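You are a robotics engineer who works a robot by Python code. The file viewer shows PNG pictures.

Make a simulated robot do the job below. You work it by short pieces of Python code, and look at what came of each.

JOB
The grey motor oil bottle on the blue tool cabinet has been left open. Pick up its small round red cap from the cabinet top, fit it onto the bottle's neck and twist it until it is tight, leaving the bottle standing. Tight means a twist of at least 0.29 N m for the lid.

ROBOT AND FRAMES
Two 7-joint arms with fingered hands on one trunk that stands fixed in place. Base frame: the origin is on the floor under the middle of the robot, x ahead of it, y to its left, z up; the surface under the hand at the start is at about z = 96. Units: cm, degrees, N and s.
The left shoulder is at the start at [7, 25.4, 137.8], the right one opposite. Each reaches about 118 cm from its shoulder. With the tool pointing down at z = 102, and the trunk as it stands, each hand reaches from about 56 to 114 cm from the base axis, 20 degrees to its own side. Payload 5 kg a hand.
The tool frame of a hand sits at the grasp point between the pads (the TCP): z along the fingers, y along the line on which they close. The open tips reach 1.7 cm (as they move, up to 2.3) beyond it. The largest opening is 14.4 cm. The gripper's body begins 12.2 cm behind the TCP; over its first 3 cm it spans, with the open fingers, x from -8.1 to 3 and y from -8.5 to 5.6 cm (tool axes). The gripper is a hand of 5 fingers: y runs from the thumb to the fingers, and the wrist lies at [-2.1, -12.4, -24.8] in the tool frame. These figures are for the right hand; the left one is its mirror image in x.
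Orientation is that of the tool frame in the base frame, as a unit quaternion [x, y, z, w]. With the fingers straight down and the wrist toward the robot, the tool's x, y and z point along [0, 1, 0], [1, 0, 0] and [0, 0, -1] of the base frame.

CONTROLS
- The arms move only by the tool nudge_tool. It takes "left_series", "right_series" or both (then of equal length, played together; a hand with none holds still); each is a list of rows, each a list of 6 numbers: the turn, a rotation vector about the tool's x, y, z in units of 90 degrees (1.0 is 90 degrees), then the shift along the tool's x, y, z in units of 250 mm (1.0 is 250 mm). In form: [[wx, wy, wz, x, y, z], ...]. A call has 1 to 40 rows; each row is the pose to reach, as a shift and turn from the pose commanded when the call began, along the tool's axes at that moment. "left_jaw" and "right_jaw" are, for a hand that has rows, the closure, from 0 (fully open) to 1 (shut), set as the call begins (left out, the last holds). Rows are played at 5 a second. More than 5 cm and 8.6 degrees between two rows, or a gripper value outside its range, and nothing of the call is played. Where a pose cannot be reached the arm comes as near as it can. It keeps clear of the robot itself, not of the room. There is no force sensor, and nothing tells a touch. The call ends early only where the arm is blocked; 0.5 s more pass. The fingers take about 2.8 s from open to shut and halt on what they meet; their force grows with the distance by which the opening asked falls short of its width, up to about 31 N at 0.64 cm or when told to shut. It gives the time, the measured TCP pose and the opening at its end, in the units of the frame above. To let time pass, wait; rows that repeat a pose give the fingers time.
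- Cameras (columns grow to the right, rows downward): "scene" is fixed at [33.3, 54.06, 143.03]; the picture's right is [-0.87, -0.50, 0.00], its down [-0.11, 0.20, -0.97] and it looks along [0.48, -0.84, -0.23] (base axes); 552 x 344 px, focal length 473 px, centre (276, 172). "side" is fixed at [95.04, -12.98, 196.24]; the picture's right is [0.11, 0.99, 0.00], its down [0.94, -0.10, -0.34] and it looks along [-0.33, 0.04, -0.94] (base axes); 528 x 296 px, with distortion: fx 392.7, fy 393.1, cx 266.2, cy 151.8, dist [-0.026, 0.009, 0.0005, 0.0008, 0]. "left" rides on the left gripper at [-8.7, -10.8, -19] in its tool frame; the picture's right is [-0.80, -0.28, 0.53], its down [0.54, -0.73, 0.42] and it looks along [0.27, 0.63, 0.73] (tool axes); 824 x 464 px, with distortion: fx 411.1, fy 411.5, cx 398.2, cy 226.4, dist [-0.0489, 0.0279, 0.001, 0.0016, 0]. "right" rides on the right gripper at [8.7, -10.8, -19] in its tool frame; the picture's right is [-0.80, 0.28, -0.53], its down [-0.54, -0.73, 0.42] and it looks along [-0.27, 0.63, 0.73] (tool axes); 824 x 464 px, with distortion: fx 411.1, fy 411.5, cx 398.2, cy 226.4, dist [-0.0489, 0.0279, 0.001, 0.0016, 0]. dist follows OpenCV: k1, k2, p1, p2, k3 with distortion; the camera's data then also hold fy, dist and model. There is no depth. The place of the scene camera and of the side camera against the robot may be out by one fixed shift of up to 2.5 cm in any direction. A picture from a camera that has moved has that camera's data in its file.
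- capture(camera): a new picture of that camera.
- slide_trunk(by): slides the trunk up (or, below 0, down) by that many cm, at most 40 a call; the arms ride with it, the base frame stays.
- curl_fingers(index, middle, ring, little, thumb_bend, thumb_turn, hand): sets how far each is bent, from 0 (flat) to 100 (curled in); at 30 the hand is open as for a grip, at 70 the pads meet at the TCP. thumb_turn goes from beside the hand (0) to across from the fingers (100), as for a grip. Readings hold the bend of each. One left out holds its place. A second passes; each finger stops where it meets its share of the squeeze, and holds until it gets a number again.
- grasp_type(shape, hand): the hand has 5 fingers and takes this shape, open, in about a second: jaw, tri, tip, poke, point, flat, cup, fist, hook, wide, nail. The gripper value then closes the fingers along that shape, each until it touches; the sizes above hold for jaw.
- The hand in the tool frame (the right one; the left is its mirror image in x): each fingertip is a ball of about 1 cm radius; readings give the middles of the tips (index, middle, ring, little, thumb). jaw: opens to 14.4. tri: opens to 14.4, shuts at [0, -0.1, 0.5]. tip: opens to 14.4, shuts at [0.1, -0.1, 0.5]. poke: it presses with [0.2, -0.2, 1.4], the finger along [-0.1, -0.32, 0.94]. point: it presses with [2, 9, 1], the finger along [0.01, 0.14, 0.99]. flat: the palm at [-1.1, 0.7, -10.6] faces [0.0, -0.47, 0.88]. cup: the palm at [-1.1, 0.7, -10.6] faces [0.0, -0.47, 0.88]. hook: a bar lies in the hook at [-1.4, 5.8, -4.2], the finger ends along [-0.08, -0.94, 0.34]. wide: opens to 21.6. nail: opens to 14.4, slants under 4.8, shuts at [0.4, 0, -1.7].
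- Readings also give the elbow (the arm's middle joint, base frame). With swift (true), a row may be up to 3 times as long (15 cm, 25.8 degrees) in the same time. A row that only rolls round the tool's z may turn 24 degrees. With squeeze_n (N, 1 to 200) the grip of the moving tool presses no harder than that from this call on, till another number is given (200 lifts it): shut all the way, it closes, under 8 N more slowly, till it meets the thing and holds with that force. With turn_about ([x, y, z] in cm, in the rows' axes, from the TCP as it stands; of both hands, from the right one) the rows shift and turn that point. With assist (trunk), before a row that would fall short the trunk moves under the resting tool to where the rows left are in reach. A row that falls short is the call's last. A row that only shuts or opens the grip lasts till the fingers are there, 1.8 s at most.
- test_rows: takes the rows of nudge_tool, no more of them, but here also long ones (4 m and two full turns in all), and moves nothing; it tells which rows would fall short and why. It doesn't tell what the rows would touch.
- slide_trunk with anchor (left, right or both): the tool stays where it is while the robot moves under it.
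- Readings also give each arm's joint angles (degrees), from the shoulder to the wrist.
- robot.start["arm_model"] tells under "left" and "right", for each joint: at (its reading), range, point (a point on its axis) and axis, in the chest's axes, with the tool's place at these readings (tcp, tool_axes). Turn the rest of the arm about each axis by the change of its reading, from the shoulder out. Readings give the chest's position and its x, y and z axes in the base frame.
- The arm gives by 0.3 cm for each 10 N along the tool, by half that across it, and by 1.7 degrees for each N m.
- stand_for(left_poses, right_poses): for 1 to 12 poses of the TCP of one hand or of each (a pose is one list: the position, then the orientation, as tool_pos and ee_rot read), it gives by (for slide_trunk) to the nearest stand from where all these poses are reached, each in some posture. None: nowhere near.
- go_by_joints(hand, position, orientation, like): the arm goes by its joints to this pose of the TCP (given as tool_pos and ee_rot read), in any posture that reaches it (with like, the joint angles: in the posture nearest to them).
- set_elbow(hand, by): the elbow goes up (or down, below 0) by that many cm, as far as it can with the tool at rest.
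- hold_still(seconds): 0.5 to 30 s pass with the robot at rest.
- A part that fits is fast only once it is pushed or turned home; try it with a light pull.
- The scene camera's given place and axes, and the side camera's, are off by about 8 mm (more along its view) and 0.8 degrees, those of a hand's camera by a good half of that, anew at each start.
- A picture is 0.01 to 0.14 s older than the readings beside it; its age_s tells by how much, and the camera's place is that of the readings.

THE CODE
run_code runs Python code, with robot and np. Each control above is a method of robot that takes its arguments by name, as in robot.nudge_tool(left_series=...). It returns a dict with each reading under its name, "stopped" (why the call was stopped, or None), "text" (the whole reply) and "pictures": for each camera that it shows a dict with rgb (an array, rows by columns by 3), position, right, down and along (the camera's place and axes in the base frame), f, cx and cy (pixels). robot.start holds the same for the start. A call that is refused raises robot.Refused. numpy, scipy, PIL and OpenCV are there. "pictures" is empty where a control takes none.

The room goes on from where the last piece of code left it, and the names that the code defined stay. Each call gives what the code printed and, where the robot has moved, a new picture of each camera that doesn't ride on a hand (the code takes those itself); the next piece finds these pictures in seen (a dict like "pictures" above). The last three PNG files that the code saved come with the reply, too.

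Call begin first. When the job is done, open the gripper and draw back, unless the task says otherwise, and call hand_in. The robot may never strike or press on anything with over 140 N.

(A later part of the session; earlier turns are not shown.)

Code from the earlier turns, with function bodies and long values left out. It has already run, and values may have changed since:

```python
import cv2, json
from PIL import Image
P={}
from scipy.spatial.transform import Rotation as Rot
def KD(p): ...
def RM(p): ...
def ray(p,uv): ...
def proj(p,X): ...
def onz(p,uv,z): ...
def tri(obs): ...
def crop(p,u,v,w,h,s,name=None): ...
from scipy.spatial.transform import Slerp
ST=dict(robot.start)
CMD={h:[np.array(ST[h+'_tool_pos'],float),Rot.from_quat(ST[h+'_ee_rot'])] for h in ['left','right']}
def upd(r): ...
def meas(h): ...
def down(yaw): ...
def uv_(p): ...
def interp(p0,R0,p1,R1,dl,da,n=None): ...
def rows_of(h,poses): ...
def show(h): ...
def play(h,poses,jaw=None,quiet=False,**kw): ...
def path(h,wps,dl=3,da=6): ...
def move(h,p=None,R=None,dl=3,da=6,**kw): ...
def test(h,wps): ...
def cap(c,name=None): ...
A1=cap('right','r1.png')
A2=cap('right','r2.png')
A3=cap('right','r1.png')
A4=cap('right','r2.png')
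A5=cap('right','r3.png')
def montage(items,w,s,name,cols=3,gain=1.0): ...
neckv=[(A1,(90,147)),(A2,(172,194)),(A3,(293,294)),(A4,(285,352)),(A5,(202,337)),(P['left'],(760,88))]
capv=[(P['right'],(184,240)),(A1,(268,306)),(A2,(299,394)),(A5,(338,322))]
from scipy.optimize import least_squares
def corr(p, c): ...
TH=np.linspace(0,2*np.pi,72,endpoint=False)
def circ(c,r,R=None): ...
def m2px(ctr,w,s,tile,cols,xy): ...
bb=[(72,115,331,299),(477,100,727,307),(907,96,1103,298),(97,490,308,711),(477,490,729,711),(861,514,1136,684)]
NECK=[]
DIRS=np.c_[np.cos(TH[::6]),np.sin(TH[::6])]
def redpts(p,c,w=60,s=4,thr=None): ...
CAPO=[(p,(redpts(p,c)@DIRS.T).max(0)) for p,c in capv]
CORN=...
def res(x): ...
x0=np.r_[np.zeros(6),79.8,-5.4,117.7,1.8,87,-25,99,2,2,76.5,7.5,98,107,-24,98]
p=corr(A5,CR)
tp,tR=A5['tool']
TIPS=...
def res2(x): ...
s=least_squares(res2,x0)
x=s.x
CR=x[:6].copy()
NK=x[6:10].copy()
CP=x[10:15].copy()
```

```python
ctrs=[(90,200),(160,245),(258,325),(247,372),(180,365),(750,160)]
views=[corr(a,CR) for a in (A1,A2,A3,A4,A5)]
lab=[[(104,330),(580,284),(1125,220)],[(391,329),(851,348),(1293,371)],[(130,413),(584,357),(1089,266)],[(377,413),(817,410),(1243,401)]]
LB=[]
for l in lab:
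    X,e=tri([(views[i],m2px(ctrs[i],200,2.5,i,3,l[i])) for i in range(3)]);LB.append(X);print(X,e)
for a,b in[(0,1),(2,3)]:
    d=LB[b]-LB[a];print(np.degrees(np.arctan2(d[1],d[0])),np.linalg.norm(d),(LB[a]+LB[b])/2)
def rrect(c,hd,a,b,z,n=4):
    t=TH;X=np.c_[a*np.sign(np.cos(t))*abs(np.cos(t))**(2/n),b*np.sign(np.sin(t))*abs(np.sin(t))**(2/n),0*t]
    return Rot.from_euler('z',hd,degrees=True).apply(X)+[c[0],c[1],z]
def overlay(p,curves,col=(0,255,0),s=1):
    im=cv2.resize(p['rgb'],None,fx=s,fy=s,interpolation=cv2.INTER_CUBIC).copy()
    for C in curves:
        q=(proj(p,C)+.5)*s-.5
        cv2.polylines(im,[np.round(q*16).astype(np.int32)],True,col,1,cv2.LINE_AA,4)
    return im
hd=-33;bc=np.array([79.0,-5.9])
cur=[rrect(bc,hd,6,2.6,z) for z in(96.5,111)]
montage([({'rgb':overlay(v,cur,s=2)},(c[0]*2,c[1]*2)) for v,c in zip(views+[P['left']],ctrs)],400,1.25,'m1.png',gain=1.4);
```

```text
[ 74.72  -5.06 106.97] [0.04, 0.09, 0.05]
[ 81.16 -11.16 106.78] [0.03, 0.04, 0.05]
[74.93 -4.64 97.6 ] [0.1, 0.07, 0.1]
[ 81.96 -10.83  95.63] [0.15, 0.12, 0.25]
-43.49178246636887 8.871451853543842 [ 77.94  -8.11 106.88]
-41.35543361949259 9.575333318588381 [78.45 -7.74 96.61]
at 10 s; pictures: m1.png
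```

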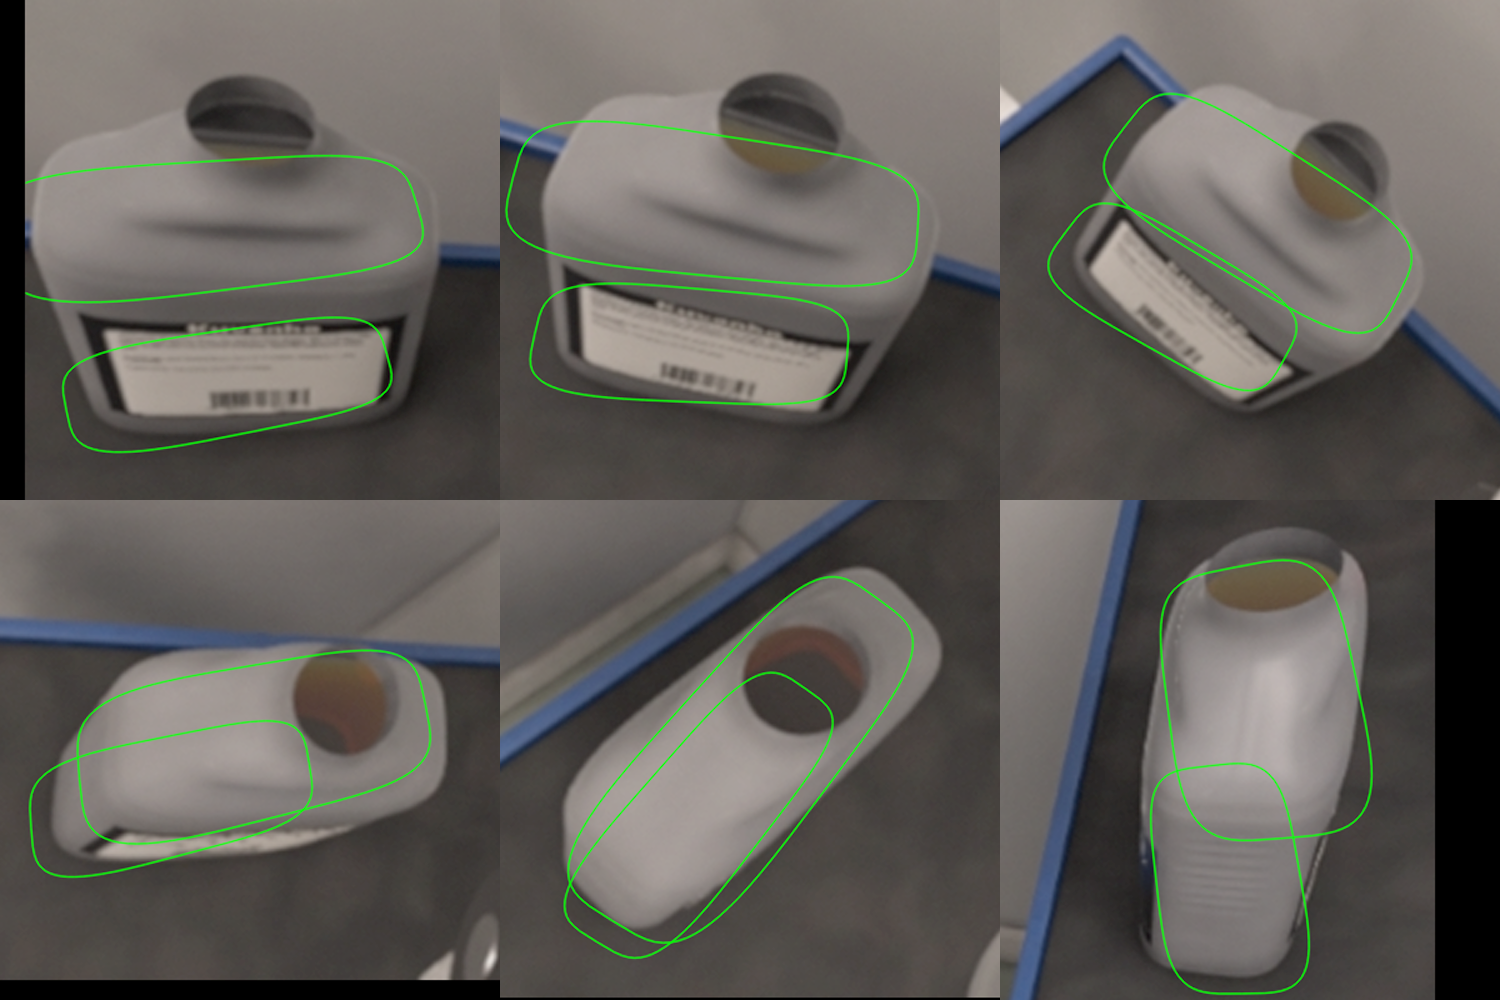

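```python
hd=-43;bc=NK[:2].copy()
cur=[rrect(bc,hd,5.9,2.75,z) for z in(96.7,111)]
montage([({'rgb':overlay(v,cur,s=2)},(c[0]*2,c[1]*2)) for v,c in zip(views+[P['left']],ctrs)],400,1.25,'m1.png',gain=1.4)
def side(hd,pitch=0):
    a=np.radians(hd);b=np.radians(pitch)
    z=np.array([np.cos(a)*np.cos(b),np.sin(a)*np.cos(b),-np.sin(b)]);y=np.array([-np.sin(a),np.cos(a),0])
    return Rot.from_matrix(np.array([np.cross(y,z),y,z]).T)
ax=np.array([np.cos(np.radians(hd)),np.sin(np.radians(hd)),0])
for pitch in (0,15,25):
    Rg=side(hd,pitch); g=np.r_[bc,107.5]
    print('pitch',pitch,'wrist',g+Rg.apply([2.1,-12.4,-24.8]),'cam',g+Rg.apply([-8.7,-10.8,-19]))
    test('left',[((62,14,128),down(0)),(g-15*ax+[0,0,10],Rg),(g-15*ax,Rg),(g,Rg)])
    print(robot.stand_for(left_poses=[list(g)+list(Rg.as_quat()),list(g-15*ax)+list(Rg.as_quat())])['text'])
```

```text
pitch 0 wrist [ 53.04   1.58 105.4 ] cam [ 58.38  -1.21 116.2 ]
10 rows: every row is in reach
left fingertips at the last pose, as now bent (base frame): [[85.4, -0.6, 108.6], [85.5, -0.6, 106.1], [85.2, -0.2, 103.8], [83.0, 1.4, 101.6], [74.1, -12.5, 107.7]]
by: 0.0
pitch 15 wrist [ 53.26   1.37 111.89] cam [ 60.5   -3.18 120.82]
10 rows: every row is in reach
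left fingertips at the last pose, as now bent (base frame): [[85.5, -0.8, 108.4], [85.2, -0.4, 106.0], [84.4, 0.5, 103.9], [81.9, 2.5, 102.5], [74.0, -12.5, 107.6]]
by: 0.0
pitch 25 wrist [ 54.09   0.6  116.08] cam [ 62.37  -4.93 123.41]
9 rows: every row is in reach
left fingertips at the last pose, as now bent (base frame): [[85.6, -0.9, 108.3], [85.0, -0.1, 106.0], [83.9, 1.0, 104.2], [81.3, 3.0, 103.3], [74.0, -12.5, 107.6]]
by: 0.0
at 10 s; pictures: scene, side, m1.png
```

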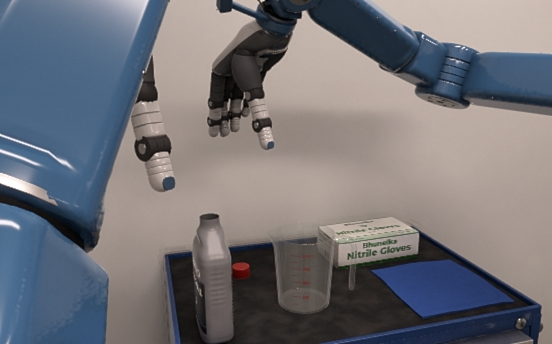

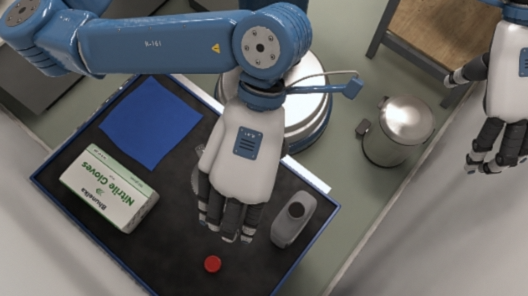

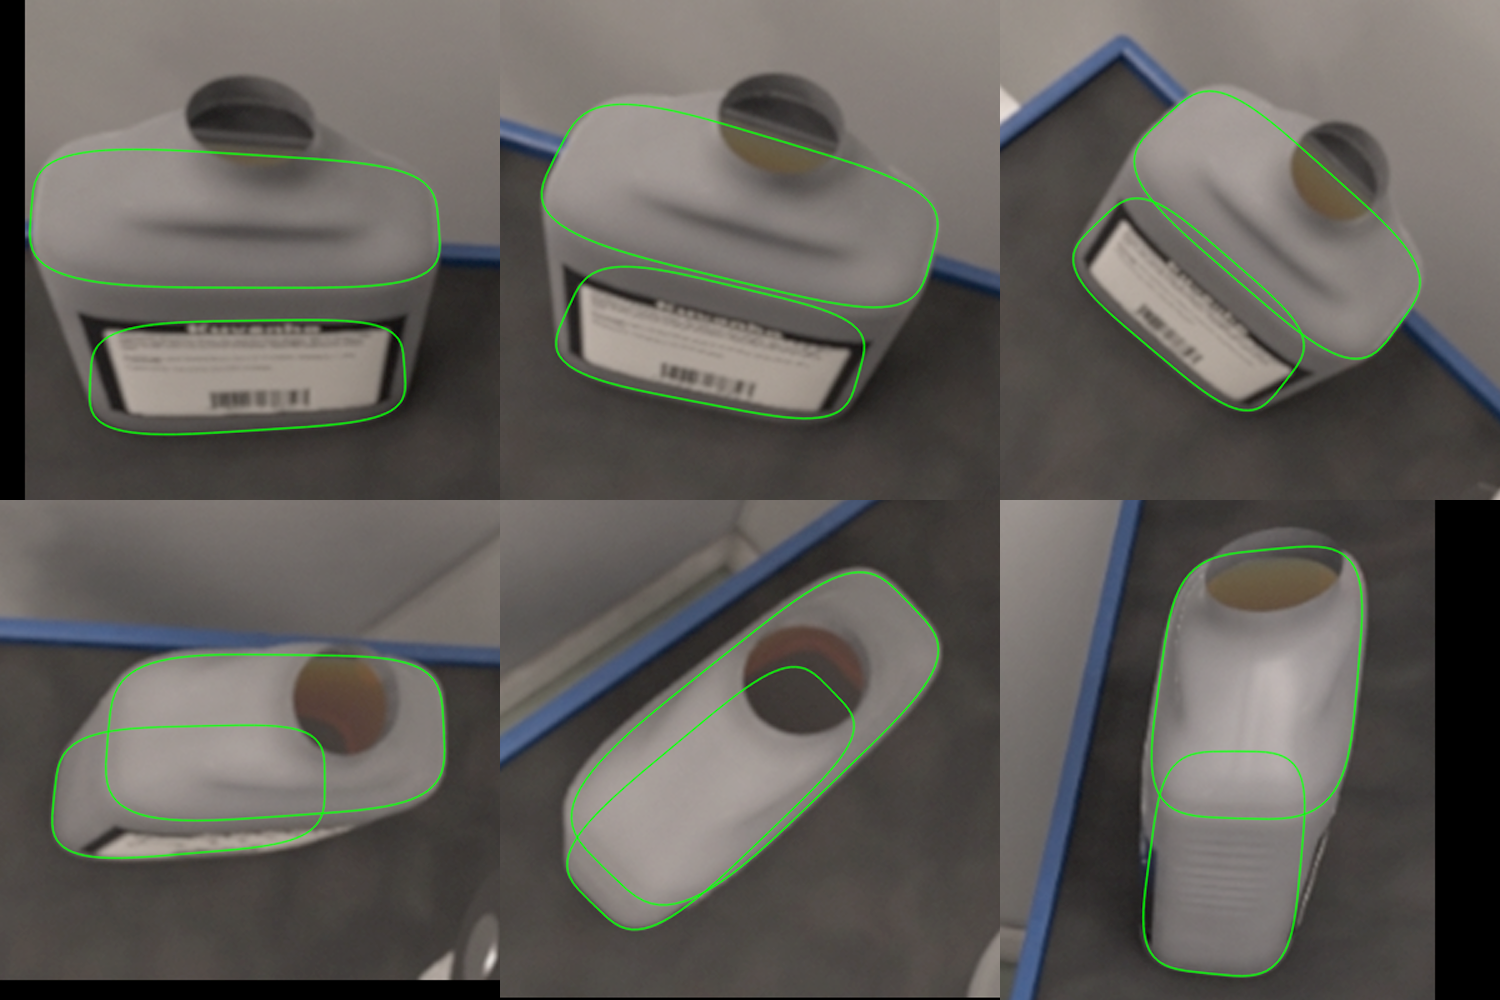

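```python
move('right',(82,-26,128),down(30))
Rg=side(hd,18); g=np.r_[bc,107.0]
move('left',(64,15,131),down(0))
Rm=Slerp([0,1],Rot.concatenate([down(0),Rg]))(0.5)
print(Rm.as_matrix())
move('left',(65,11,125),Rm)
```

```text
right t 12.8 pos [ 81.79 -26.02 128.38] err [-0.21 -0.02  0.38] rot err(base,deg) [ 0.03 -0.41  0.25] open 14.38 elbow [40.2, -58.65, 135.83] uv [ 69.9  -13.05] q [83.9, 48.9, -61.3, 94.1, 78.7, -77.5, 12.4] stopped None
left t 14.7 pos [ 63.62  15.11 131.09] err [-0.38  0.11  0.09] rot err(base,deg) [0.16 0.   0.  ] open 14.37 elbow [43.4, 54.76, 135.71] uv [-8.03 69.41] q [82.7, 42.3, -55.0, 125.4, 64.3, -108.6, 68.8] stopped None
[[-0.25  0.91  0.33]
 [ 0.77  0.4  -0.5 ]
 [-0.58  0.13 -0.8 ]]
left t 16.7 pos [ 64.89  11.21 125.33] err [-0.11  0.21  0.33] rot err(base,deg) [-0.07  0.18 -0.1 ] open 14.37 elbow [36.72, 59.19, 125.71] uv [-15.89  67.82] q [62.9, 50.2, -53.1, 139.9, 37.8, -89.7, 106.7] stopped None
at 17 s; pictures: scene, side
```

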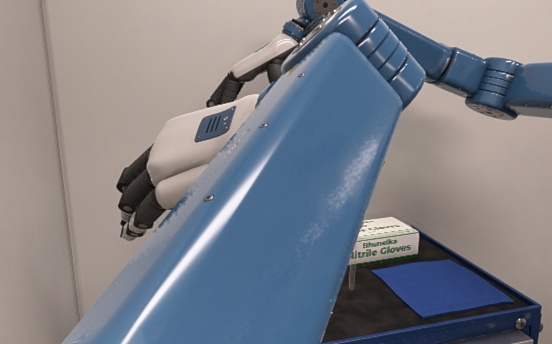

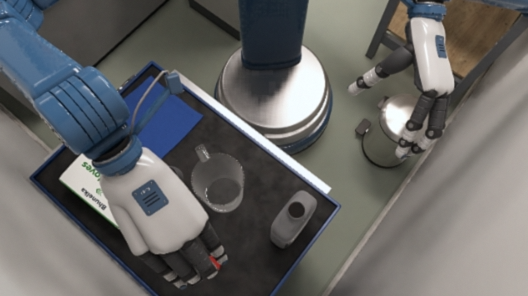

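```python
zt=Rg.apply([0,0,1])
move('left',g-13*ax+[0,0,8],Rg)
B1=cap('left','l1.png')
```

```text
left t 18.9 pos [ 69.81   2.42 115.37] err [-0.32 -0.18  0.37] rot err(base,deg) [-0.02  0.19  0.03] open 14.37 elbow [32.19, 49.65, 107.51] uv [-12.35  57.87] q [36.8, 34.9, -60.4, 132.7, -17.4, -81.3, 143.8] stopped None
l1.png id 5
at 19 s; pictures: scene, side, l1.png
```

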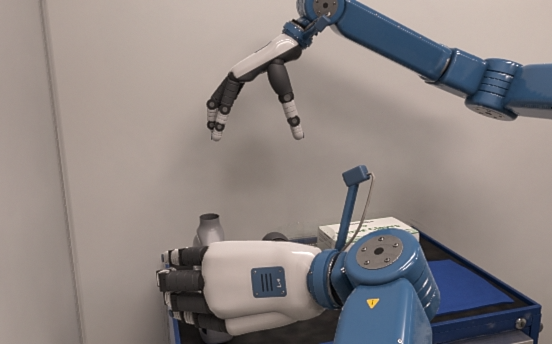

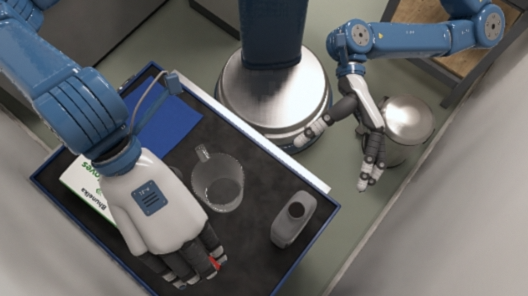

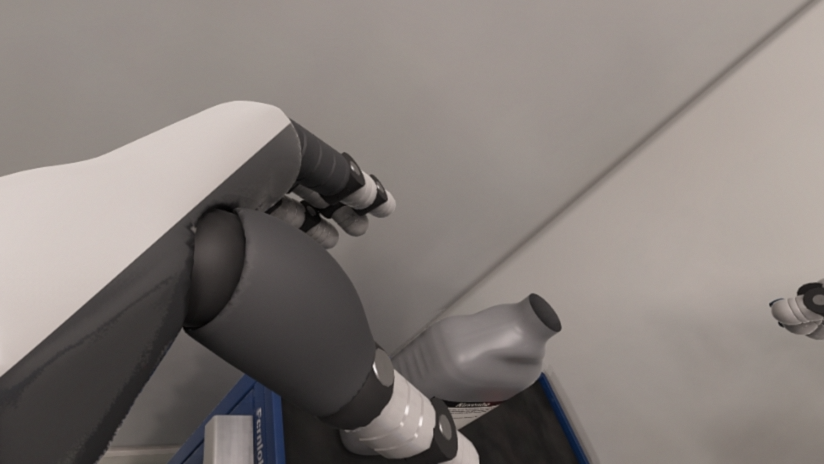

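```python
def fix(h,p,R=None,**kw):
    # shift the command so that the measured pose meets the aim
    pm,Rm=meas(h);pc,Rc=CMD[h]
    R2=Rc if R is None else (R*Rm.inv())*Rc
    return move(h,pc+np.array(p)-pm,R2,**kw)
def tips(h):
    p,R=meas(h);return p+R.apply(ST[h+'_fingertips'])
upd(robot.grasp_type(shape='tri',hand='left'))
g=np.r_[bc,106.5]
move('left',g-12*ax,Rg,jaw=0.25)
print(ST['left_fingertips'],ST['left_bend'])
B2=cap('left','l1.png')
move('left',g-5*ax,Rg,dl=1.5)
B3=cap('left','l2.png')
print(tips('left'))
```

```text
left t 21.6 pos [ 70.72   1.95 106.71] err [-0.14  0.03  0.21] rot err(base,deg) [ 0.16  0.22 -0.02] open 10.85 elbow [29.48, 49.69, 104.83] uv [-14.29  55.98] q [31.7, 34.9, -63.8, 125.3, -25.5, -73.6, 149.7] stopped None
[[-1.25, 6.44, 0.53], [1.38, 6.39, 0.5], [3.51, -1.0, -7.87], [5.07, -1.24, -8.86], [-0.01, -6.54, 0.35]] [40.0, 40.0, 95.0, 96.0, 40.0, 99.0]
l1.png id 6
left t 23.1 pos [ 75.97  -2.91 106.74] err [-0.01 -0.05  0.24] rot err(base,deg) [ 0.16  0.22 -0.02] open 10.85 elbow [33.41, 44.03, 104.25] uv [-7.51 54.76] q [35.8, 27.5, -63.9, 116.6, -24.2, -72.3, 148.3] stopped None
l2.png id 7
[[ 81.02   1.19 107.76]
 [ 80.36   1.73 105.27]
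 [ 69.02   2.21 105.87]
 [ 67.81   3.01 104.7 ]
 [ 71.75  -7.92 106.64]]
at 23 s; pictures: scene, side, l1.png, l2.png
```

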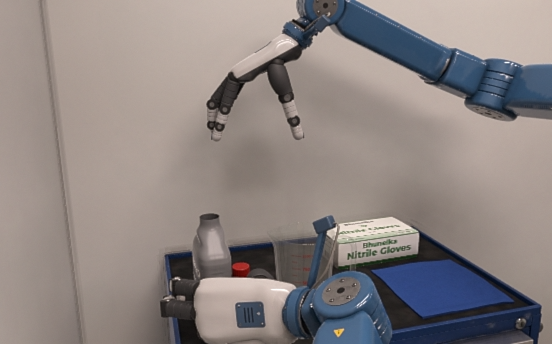

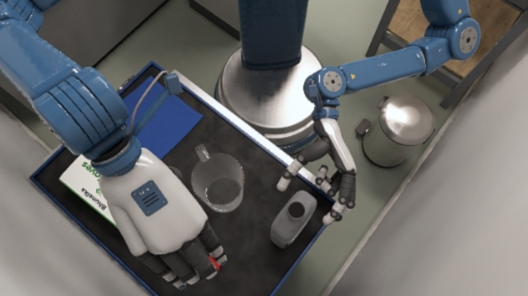

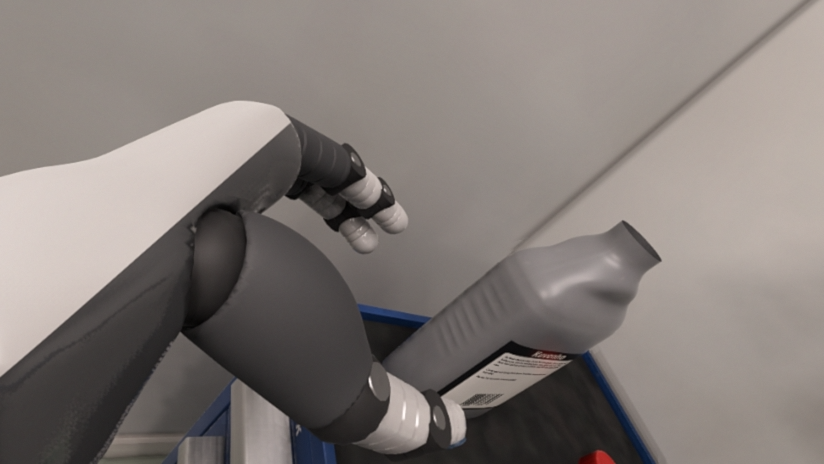

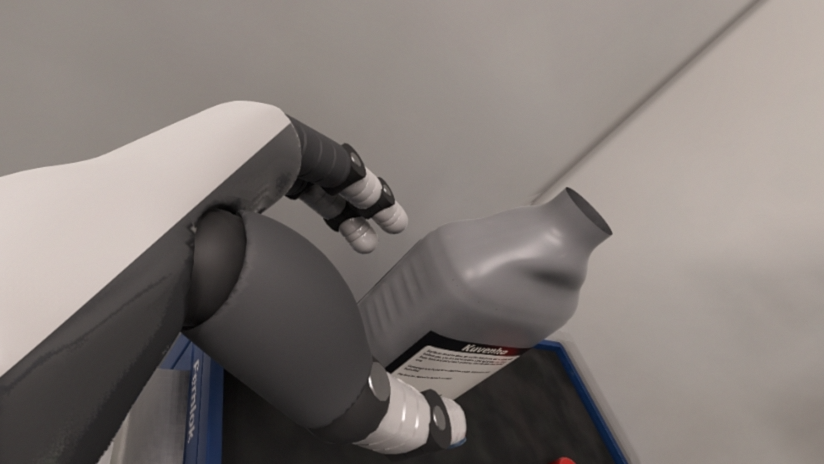

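```python
move('left',g-13*ax,Rg,dl=2)
upd(robot.grasp_type(shape='jaw',hand='left'))
move('left',g-12*ax,Rg,jaw=0.3)
print(ST['left_fingertips'],ST['left_bend'])
move('left',g-[0,0,0.2],Rg,dl=1.5)
B4=cap('left','l1.png')
print(tips('left'))
n_=np.array([-ax[1],ax[0],0])
print('across',(tips('left')-g)@n_,'along',(tips('left')-g)@ax)
```

```text
left t 24.5 pos [ 70.11   2.71 106.66] err [-0.02  0.11  0.16] rot err(base,deg) [ 0.16  0.22 -0.02] open 10.85 elbow [29.08, 50.32, 105.33] uv [-15.02  56.14] q [31.4, 36.2, -63.9, 126.4, -25.6, -73.6, 150.2] stopped None
left t 26.2 pos [ 70.87   2.   106.68] err [0.01 0.08 0.18] rot err(base,deg) [ 0.16  0.22 -0.02] open 10.85 elbow [29.52, 49.78, 104.93] uv [-14.33  56.07] q [31.8, 34.9, -63.8, 125.3, -25.5, -73.5, 149.8] stopped None
[[-0.74, 6.3, 0.63], [1.55, 6.47, 0.56], [3.93, 6.29, -0.03], [5.97, 6.62, -1.97], [0.01, -6.4, 0.58]] [41.0, 40.0, 41.0, 41.0, 40.0, 98.0]
left t 28.7 pos [ 79.66  -6.18 106.8 ] err [0.02 0.09 0.5 ] rot err(base,deg) [ 0.16  0.22 -0.02] open 10.34 elbow [35.97, 40.68, 104.72] uv [-3.33 54.2 ] q [38.9, 22.8, -64.3, 109.8, -23.4, -70.8, 148.2] stopped None
l1.png id 8
[[ 84.33  -2.41 107.4 ]
 [ 83.93  -1.85 105.23]
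 [ 82.98  -0.88 103.01]
 [ 81.29   1.02 101.66]
 [ 75.71 -10.94 106.48]]
across [ 6.02  6.16  6.22  6.46 -6.09] along [ 0.8   0.13 -1.23 -3.76  0.31]
at 29 s; pictures: scene, side, l1.png
```

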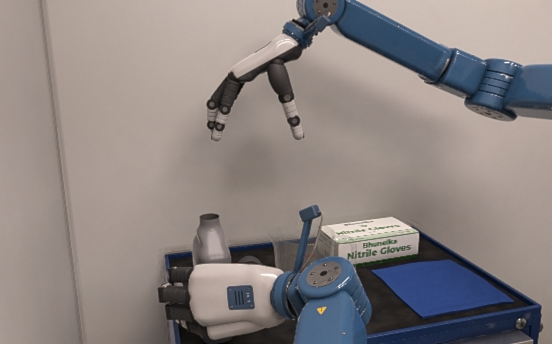

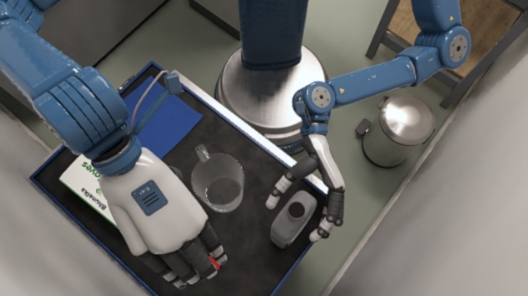

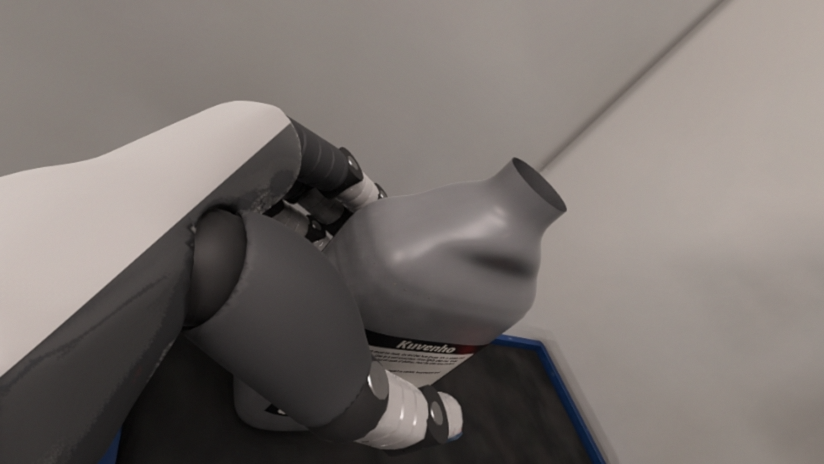

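```python
def grip(h,jaw,n=3,**kw):
    r=play(h,[tuple(CMD[h])]*n,jaw=jaw,**kw); print('  tips',ST[h+'_fingertips'],'bend',ST[h+'_bend']); return r
grip('left',0.52)
B5=cap('left')
grip('left',1.0,n=8,squeeze_n=5)
B6=cap('left','l1.png')
montage([(B4,(535,195)),(B5,(535,195)),(B6,(535,195))],120,4,'m1.png');
```

```text
left t 30.3 pos [ 79.68  -6.19 106.77] err [0.04 0.08 0.47] rot err(base,deg) [ 0.16  0.22 -0.02] open 6.89 elbow [35.97, 40.68, 104.72] uv [-3.33 54.2 ] q [38.9, 22.8, -64.3, 109.8, -23.4, -70.8, 148.2] stopped None
  tips [[-0.76, 4.32, 0.65], [1.47, 4.49, 0.6], [3.88, 4.49, -0.04], [6.05, 4.77, -1.71], [0.08, -4.58, 0.38]] bend [51.0, 51.0, 51.0, 51.0, 51.0, 100.0]
left t 32.9 pos [ 79.67  -6.2  106.77] err [0.03 0.07 0.47] rot err(base,deg) [ 0.16  0.22 -0.02] open 5.17 elbow [35.97, 40.68, 104.72] uv [-3.33 54.2 ] q [38.9, 22.8, -64.3, 109.8, -23.5, -70.8, 148.2] stopped None
  tips [[-0.75, 3.51, 0.5], [1.6, 3.45, 0.57], [3.9, 3.5, 0.14], [6.08, 3.23, -1.7], [0.07, -3.99, 0.41]] bend [56.0, 56.0, 57.0, 59.0, 55.0, 100.0]
l1.png id 10
at 33 s; pictures: scene, side, l1.png, m1.png
```

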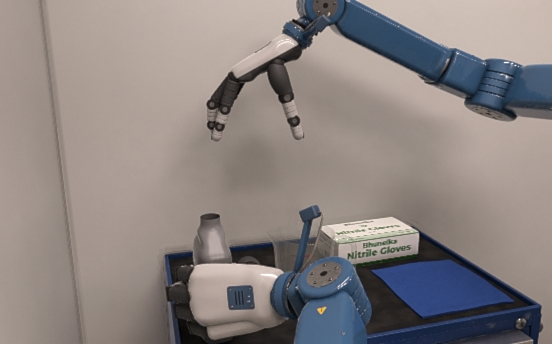

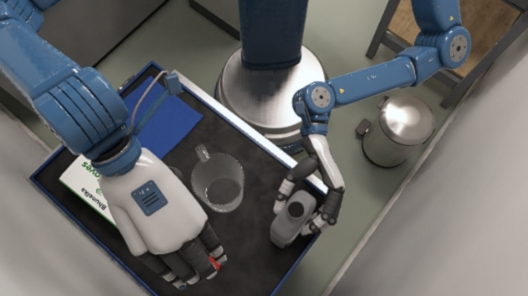

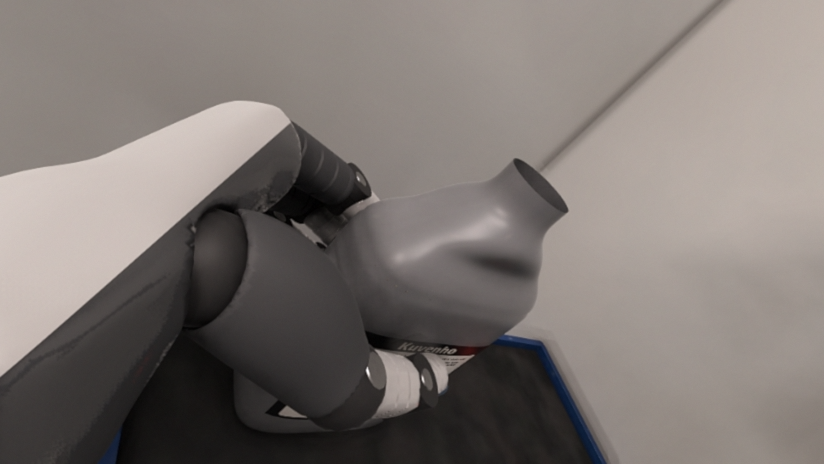

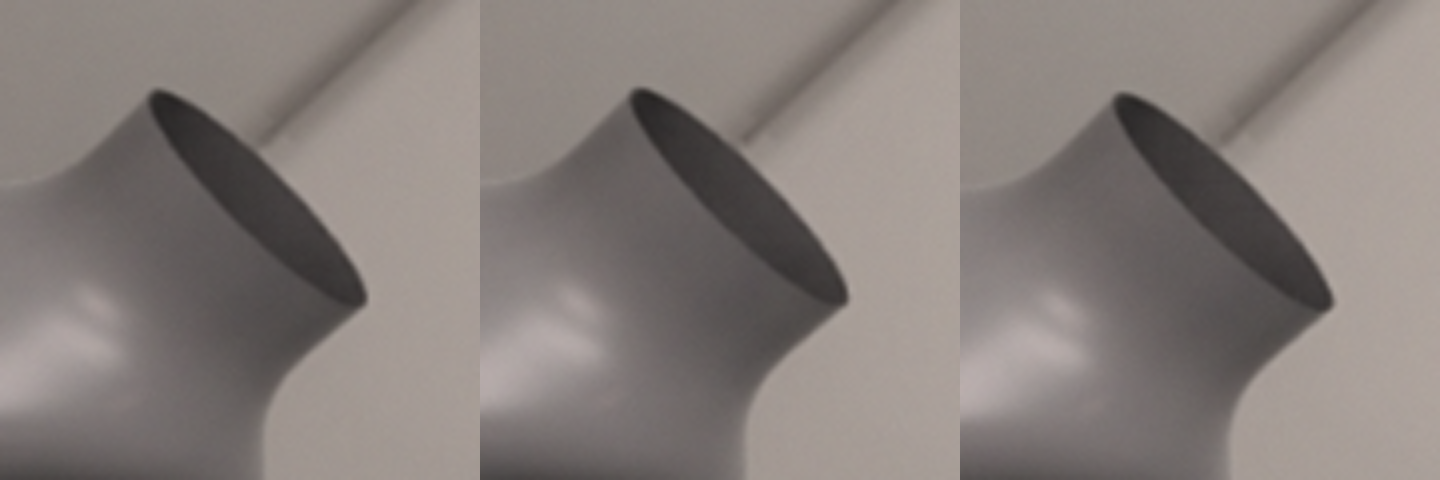

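```python
grip('left',1.0,n=5,squeeze_n=15)
B7=cap('left')
grip('left',1.0,n=5,squeeze_n=200)
B8=cap('left','l1.png')
montage([(B6,(535,195)),(B7,(535,195)),(B8,(535,195))],120,4,'m1.png');
```

```text
left t 34.0 pos [ 79.67  -6.22 106.75] err [0.03 0.05 0.45] rot err(base,deg) [ 0.16  0.22 -0.02] open 5.07 elbow [35.97, 40.68, 104.72] uv [-3.33 54.2 ] q [38.9, 22.8, -64.4, 109.7, -23.5, -70.8, 148.2] stopped None
  tips [[-0.87, 3.31, 0.57], [1.6, 3.45, 0.57], [3.97, 3.42, -0.02], [6.08, 3.23, -1.7], [0.0, -3.96, 0.43]] bend [57.0, 57.0, 57.0, 59.0, 55.0, 100.0]
left t 35.1 pos [ 79.69  -6.2  106.77] err [0.05 0.07 0.47] rot err(base,deg) [ 0.17  0.04 -0.11] open 4.7 elbow [35.97, 40.68, 104.72] uv [-3.33 54.2 ] q [38.9, 22.8, -64.4, 109.7, -23.6, -70.7, 148.2] stopped None
  tips [[-0.77, 3.39, 0.58], [1.58, 3.41, 0.62], [3.97, 3.42, -0.02], [6.12, 3.21, -1.59], [0.01, -3.84, 0.39]] bend [57.0, 57.0, 57.0, 60.0, 55.0, 100.0]
l1.png id 12
at 35 s; pictures: scene, side, l1.png, m1.png
```

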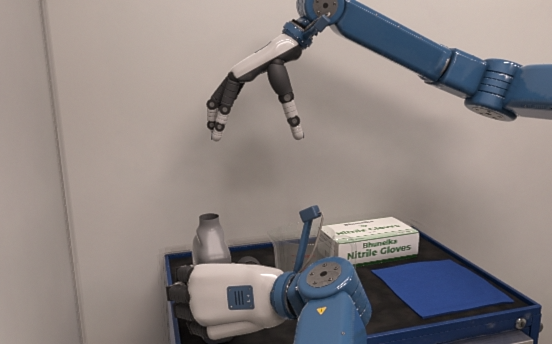

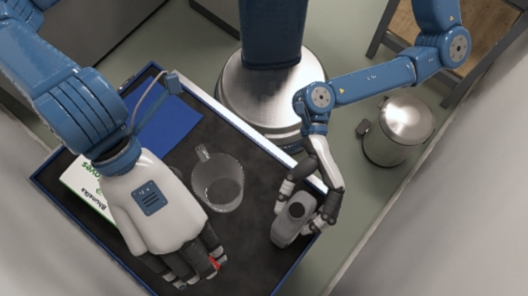

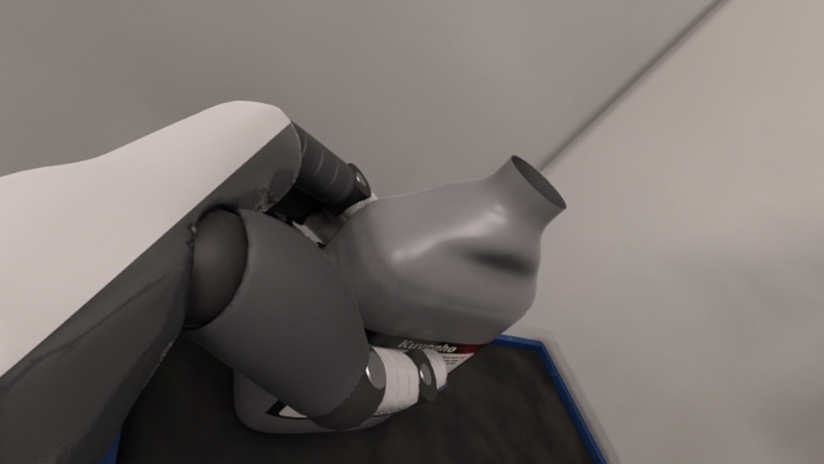

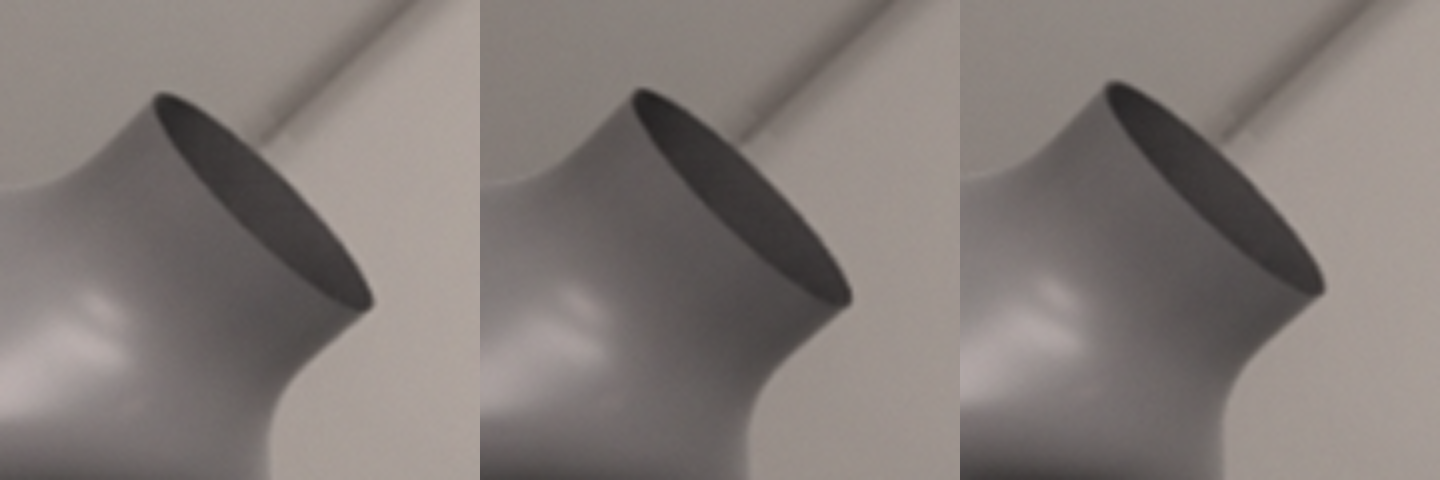

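```python
print('spout',tri([(corr(A1,CR),(177,309)),(corr(A2,CR),(199,386)),(corr(P['right'],CR),(63,234))]))
for z in (110,111,112):
    print(z,[onz(corr(A1,CR),uv,z)[:2] for uv in [(53,410),(226,385),(110,332)]])
upd(robot.grasp_type(shape='tri',hand='right'))
cp=CP[:3].copy()
move('right',(cp[0],cp[1],120),down(35),jaw=0.48)
print(ST['right_fingertips'])
move('right',(cp[0],cp[1],108),down(35))
C1=cap('right','r1.png')
print('camera at',C1['position'])
```

```text
spout (array([ 76.21, -19.2 , 109.66]), [0.09, 0.1, 0.11])
110 [array([ 65.39, -17.92]), array([ 73.48, -26.87]), array([ 71.51, -16.58])]
111 [array([ 65.36, -18.05]), array([ 73.26, -26.78]), array([ 71.33, -16.75])]
112 [array([ 65.34, -18.18]), array([ 73.03, -26.69]), array([ 71.15, -16.91])]
right t 38.1 pos [ 86.96 -26.02 120.34] err [0.1  0.14 0.34] rot err(base,deg) [ 0.05 -0.15  0.08] open 7.37 elbow [41.93, -56.1, 132.63] uv [ 69.32 -10.02] q [78.1, 45.1, -62.0, 85.2, 78.4, -71.2, 1.2] stopped None
[[1.2, 4.74, 0.62], [-1.2, 4.72, 0.55], [-3.61, -1.05, -7.95], [-5.22, -1.19, -8.86], [0.03, -4.72, 0.52]]
right t 39.4 pos [ 86.97 -25.96 108.37] err [0.11 0.2  0.37] rot err(base,deg) [0.   0.   0.08] open 7.42 elbow [40.27, -56.73, 127.96] uv [ 68.59 -11.64] q [70.2, 46.0, -65.3, 85.6, 74.9, -61.6, 0.4] stopped None
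r1.png id 13
camera at [ 73.03 -25.03 127.29]
at 39 s; pictures: scene, side, r1.png
```

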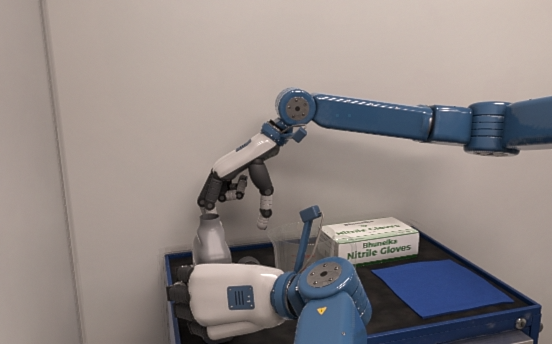

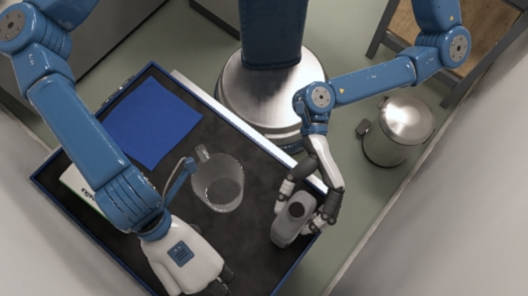

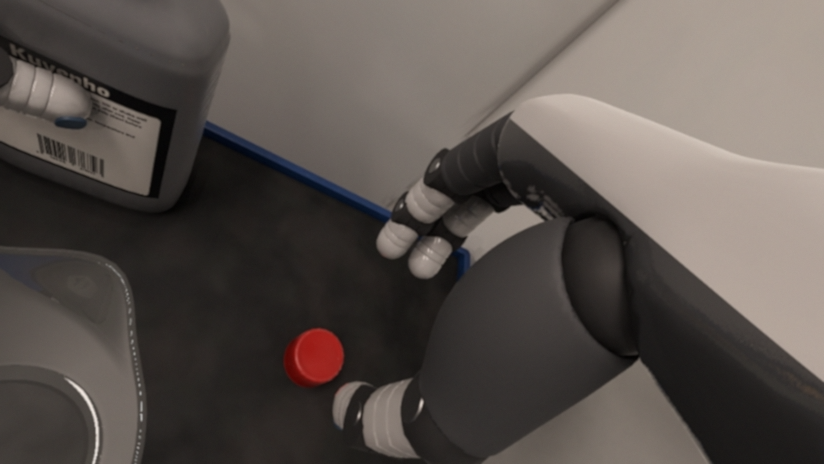

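```python
off=meas('right')[0]-CMD['right'][0]
move('right',np.array([cp[0],cp[1],102.5])-off,down(35),dl=2)
C2=cap('right','r1.png')
c2=proj(corr(C2,CR),cp-[0,0,1])[0];print(c2)
CAPO.append((C1,(redpts(C1,(314,357),w=90)@DIRS.T).max(0)))
CAPO.append((C2,(redpts(C2,c2,w=110)@DIRS.T).max(0)))
s=least_squares(res2,x);x=s.x
print('cam',x[:6],'neck',x[6:10],'cap',x[10:15],'corners',x[15:]);print(s.fun[20:92])
print('sd',np.sqrt(np.diag(np.linalg.inv(s.jac.T@s.jac))))
```

```text
right t 40.4 pos [ 86.71 -26.25 102.4 ] err [-0.04  0.11  0.27] rot err(base,deg) [ 0.05 -0.15  0.08] open 7.42 elbow [39.44, -56.63, 125.21] uv [ 67.93 -12.16] q [65.9, 45.6, -65.6, 84.3, 73.0, -57.3, -0.8] stopped None
r1.png id 14
[352.32 334.88]
cam [-0.21  0.18  0.56  0.36 -0.08  0.56] neck [ 79.63  -6.27 117.17   1.67] cap [ 86.84 -26.07  98.55   1.97   2.18] corners [ 76.17   7.32  96.7  108.15 -25.27  97.22]
[-0.06  0.05  0.37 -0.04 -0.18 -0.26 -0.1  -0.26 -0.15 -0.17 -0.2  -0.2   0.1   0.06  0.47  0.32 -0.01 -0.15 -0.17 -0.19 -0.43 -0.24 -0.22 -0.08 -0.31 -0.76
 -1.06 -0.83 -0.71 -0.41  0.15  0.61  0.72  0.62  0.42  0.04  0.29  0.27  0.23  0.52  0.16  0.05  0.35  0.58 -0.61 -0.49 -0.31 -0.06 -0.09  0.15  0.2   0.74
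  0.32  0.19  0.01 -0.1  -0.39 -0.21 -0.33 -0.39  0.33  0.24  0.01  0.26 -0.32 -0.34 -0.18  0.01  0.07  0.53  0.44  0.21]
sd [0.12 0.11 0.11 0.08 0.08 0.11 0.05 0.05 0.12 0.02 0.1  0.05 0.22 0.04 0.25 0.16 0.31 0.75 0.48 0.17 0.62]
at 40 s; pictures: scene, side, r1.png
```

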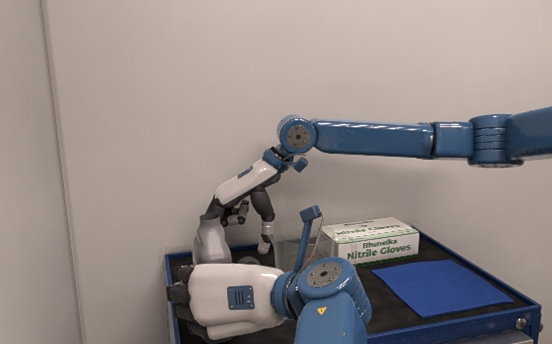

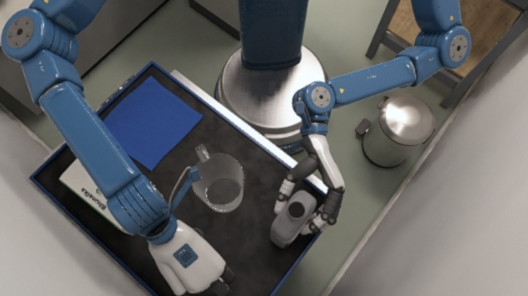

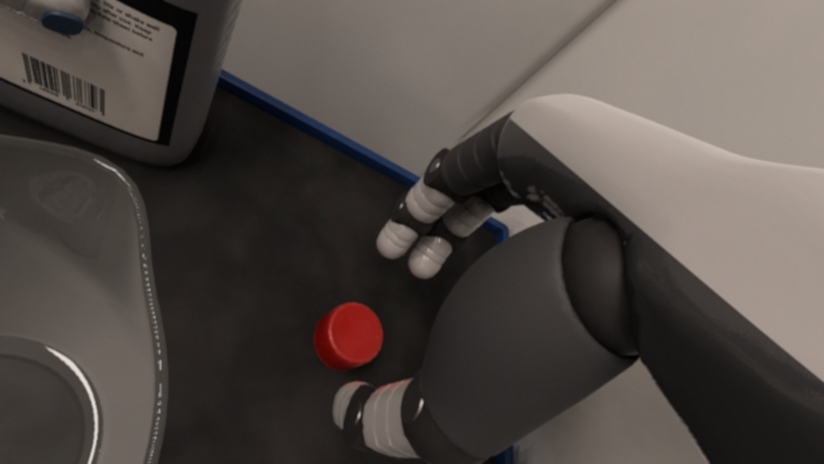

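```python
CR=x[:6].copy();NK=x[6:10].copy();CP=x[10:15].copy();cp=CP[:3].copy()
off=meas('right')[0]-CMD['right'][0]
yv=down(35).apply([0,1,0])
tgt=np.array([cp[0],cp[1],98.2])-0.1*yv
move('right',tgt+[0,0,0.4]-off,down(35),dl=1,jaw=0.56)
fix('right',tgt)
C3=cap('right','r1.png')
print(tips('right'))
```

```text
right t 41.6 pos [ 86.76 -26.14  98.39] err [-0.04  0.1   0.06] rot err(base,deg) [ 0.05 -0.15  0.08] open 6.11 elbow [39.68, -56.05, 123.96] uv [ 67.69 -11.58] q [64.1, 45.1, -67.3, 82.9, 72.2, -53.9, -1.3] stopped None
right t 42.3 pos [ 86.79 -26.    98.26] err [-0.    0.23  0.12] rot err(base,deg) [ 0.05 -0.15  0.08] open 6.19 elbow [39.44, -56.1, 123.73] uv [ 67.56 -11.78] q [64.0, 44.9, -67.4, 82.8, 72.1, -53.8, -1.3] stopped None
r1.png id 15
[[ 89.45 -22.57  97.77]
 [ 90.88 -24.55  97.62]
 [ 87.92 -29.42 106.04]
 [ 88.79 -30.96 107.12]
 [ 83.35 -28.41  97.91]]
at 42 s; pictures: scene, side, r1.png
```

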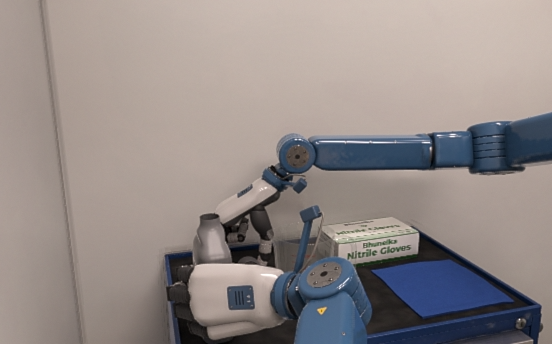

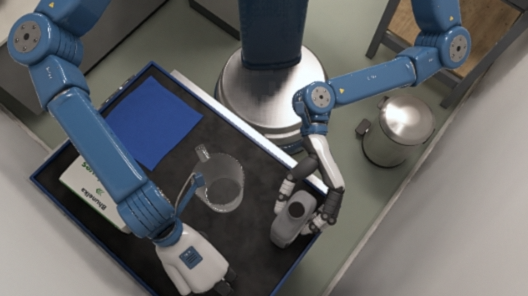

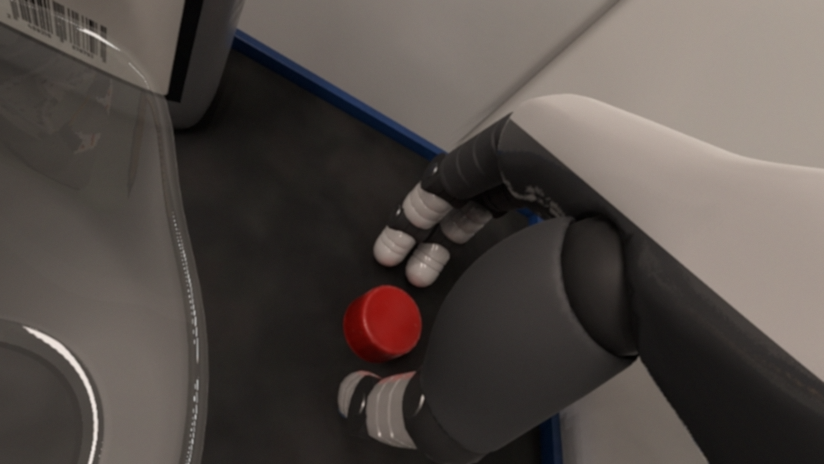

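```python
grip('right',1.0,n=8,squeeze_n=5)
C4=cap('right')
grip('right',1.0,n=4,squeeze_n=14)
C5=cap('right')
move('right',CMD['right'][0]+[0,0,4],dl=0.8)
C6=cap('right','r1.png')
montage([(C3,(390,320)),(C4,(390,320)),(C5,(390,320)),(C6,(390,320))],180,3,'m1.png',cols=2,gain=1.3);
```

```text
right t 45.2 pos [ 86.8  -26.    98.28] err [0.01 0.23 0.14] rot err(base,deg) [ 0.05 -0.15  0.08] open 2.87 elbow [39.44, -56.1, 123.73] uv [ 67.56 -11.78] q [64.0, 44.9, -67.4, 82.8, 72.0, -53.8, -1.2] stopped None
  tips [[1.24, 2.28, 0.6], [-1.27, 2.44, 0.58], [-3.59, -0.81, -9.08], [-5.16, -0.81, -9.8], [0.05, -2.9, 0.51]] bend [62.0, 61.0, 100.0, 100.0, 61.0, 100.0]
right t 46.1 pos [ 86.8  -26.    98.27] err [0.01 0.23 0.13] rot err(base,deg) [ 0.05 -0.15  0.08] open 2.87 elbow [39.44, -56.1, 123.73] uv [ 67.56 -11.78] q [64.0, 44.9, -67.4, 82.8, 72.0, -53.8, -1.2] stopped None
  tips [[1.21, 2.18, 0.6], [-1.3, 2.5, 0.57], [-3.51, -0.62, -9.32], [-5.23, -0.73, -9.95], [-0.01, -2.73, 0.33]] bend [63.0, 62.0, 100.0, 100.0, 61.0, 100.0]
right t 47.5 pos [ 86.86 -26.05 102.29] err [0.07 0.18 0.15] rot err(base,deg) [-0.   -0.26  0.08] open 2.87 elbow [39.75, -56.57, 125.23] uv [ 68.11 -11.89] q [66.2, 45.5, -66.1, 84.1, 73.1, -57.1, -0.8] stopped None
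r1.png id 18
at 48 s; pictures: scene, side, r1.png, m1.png
```

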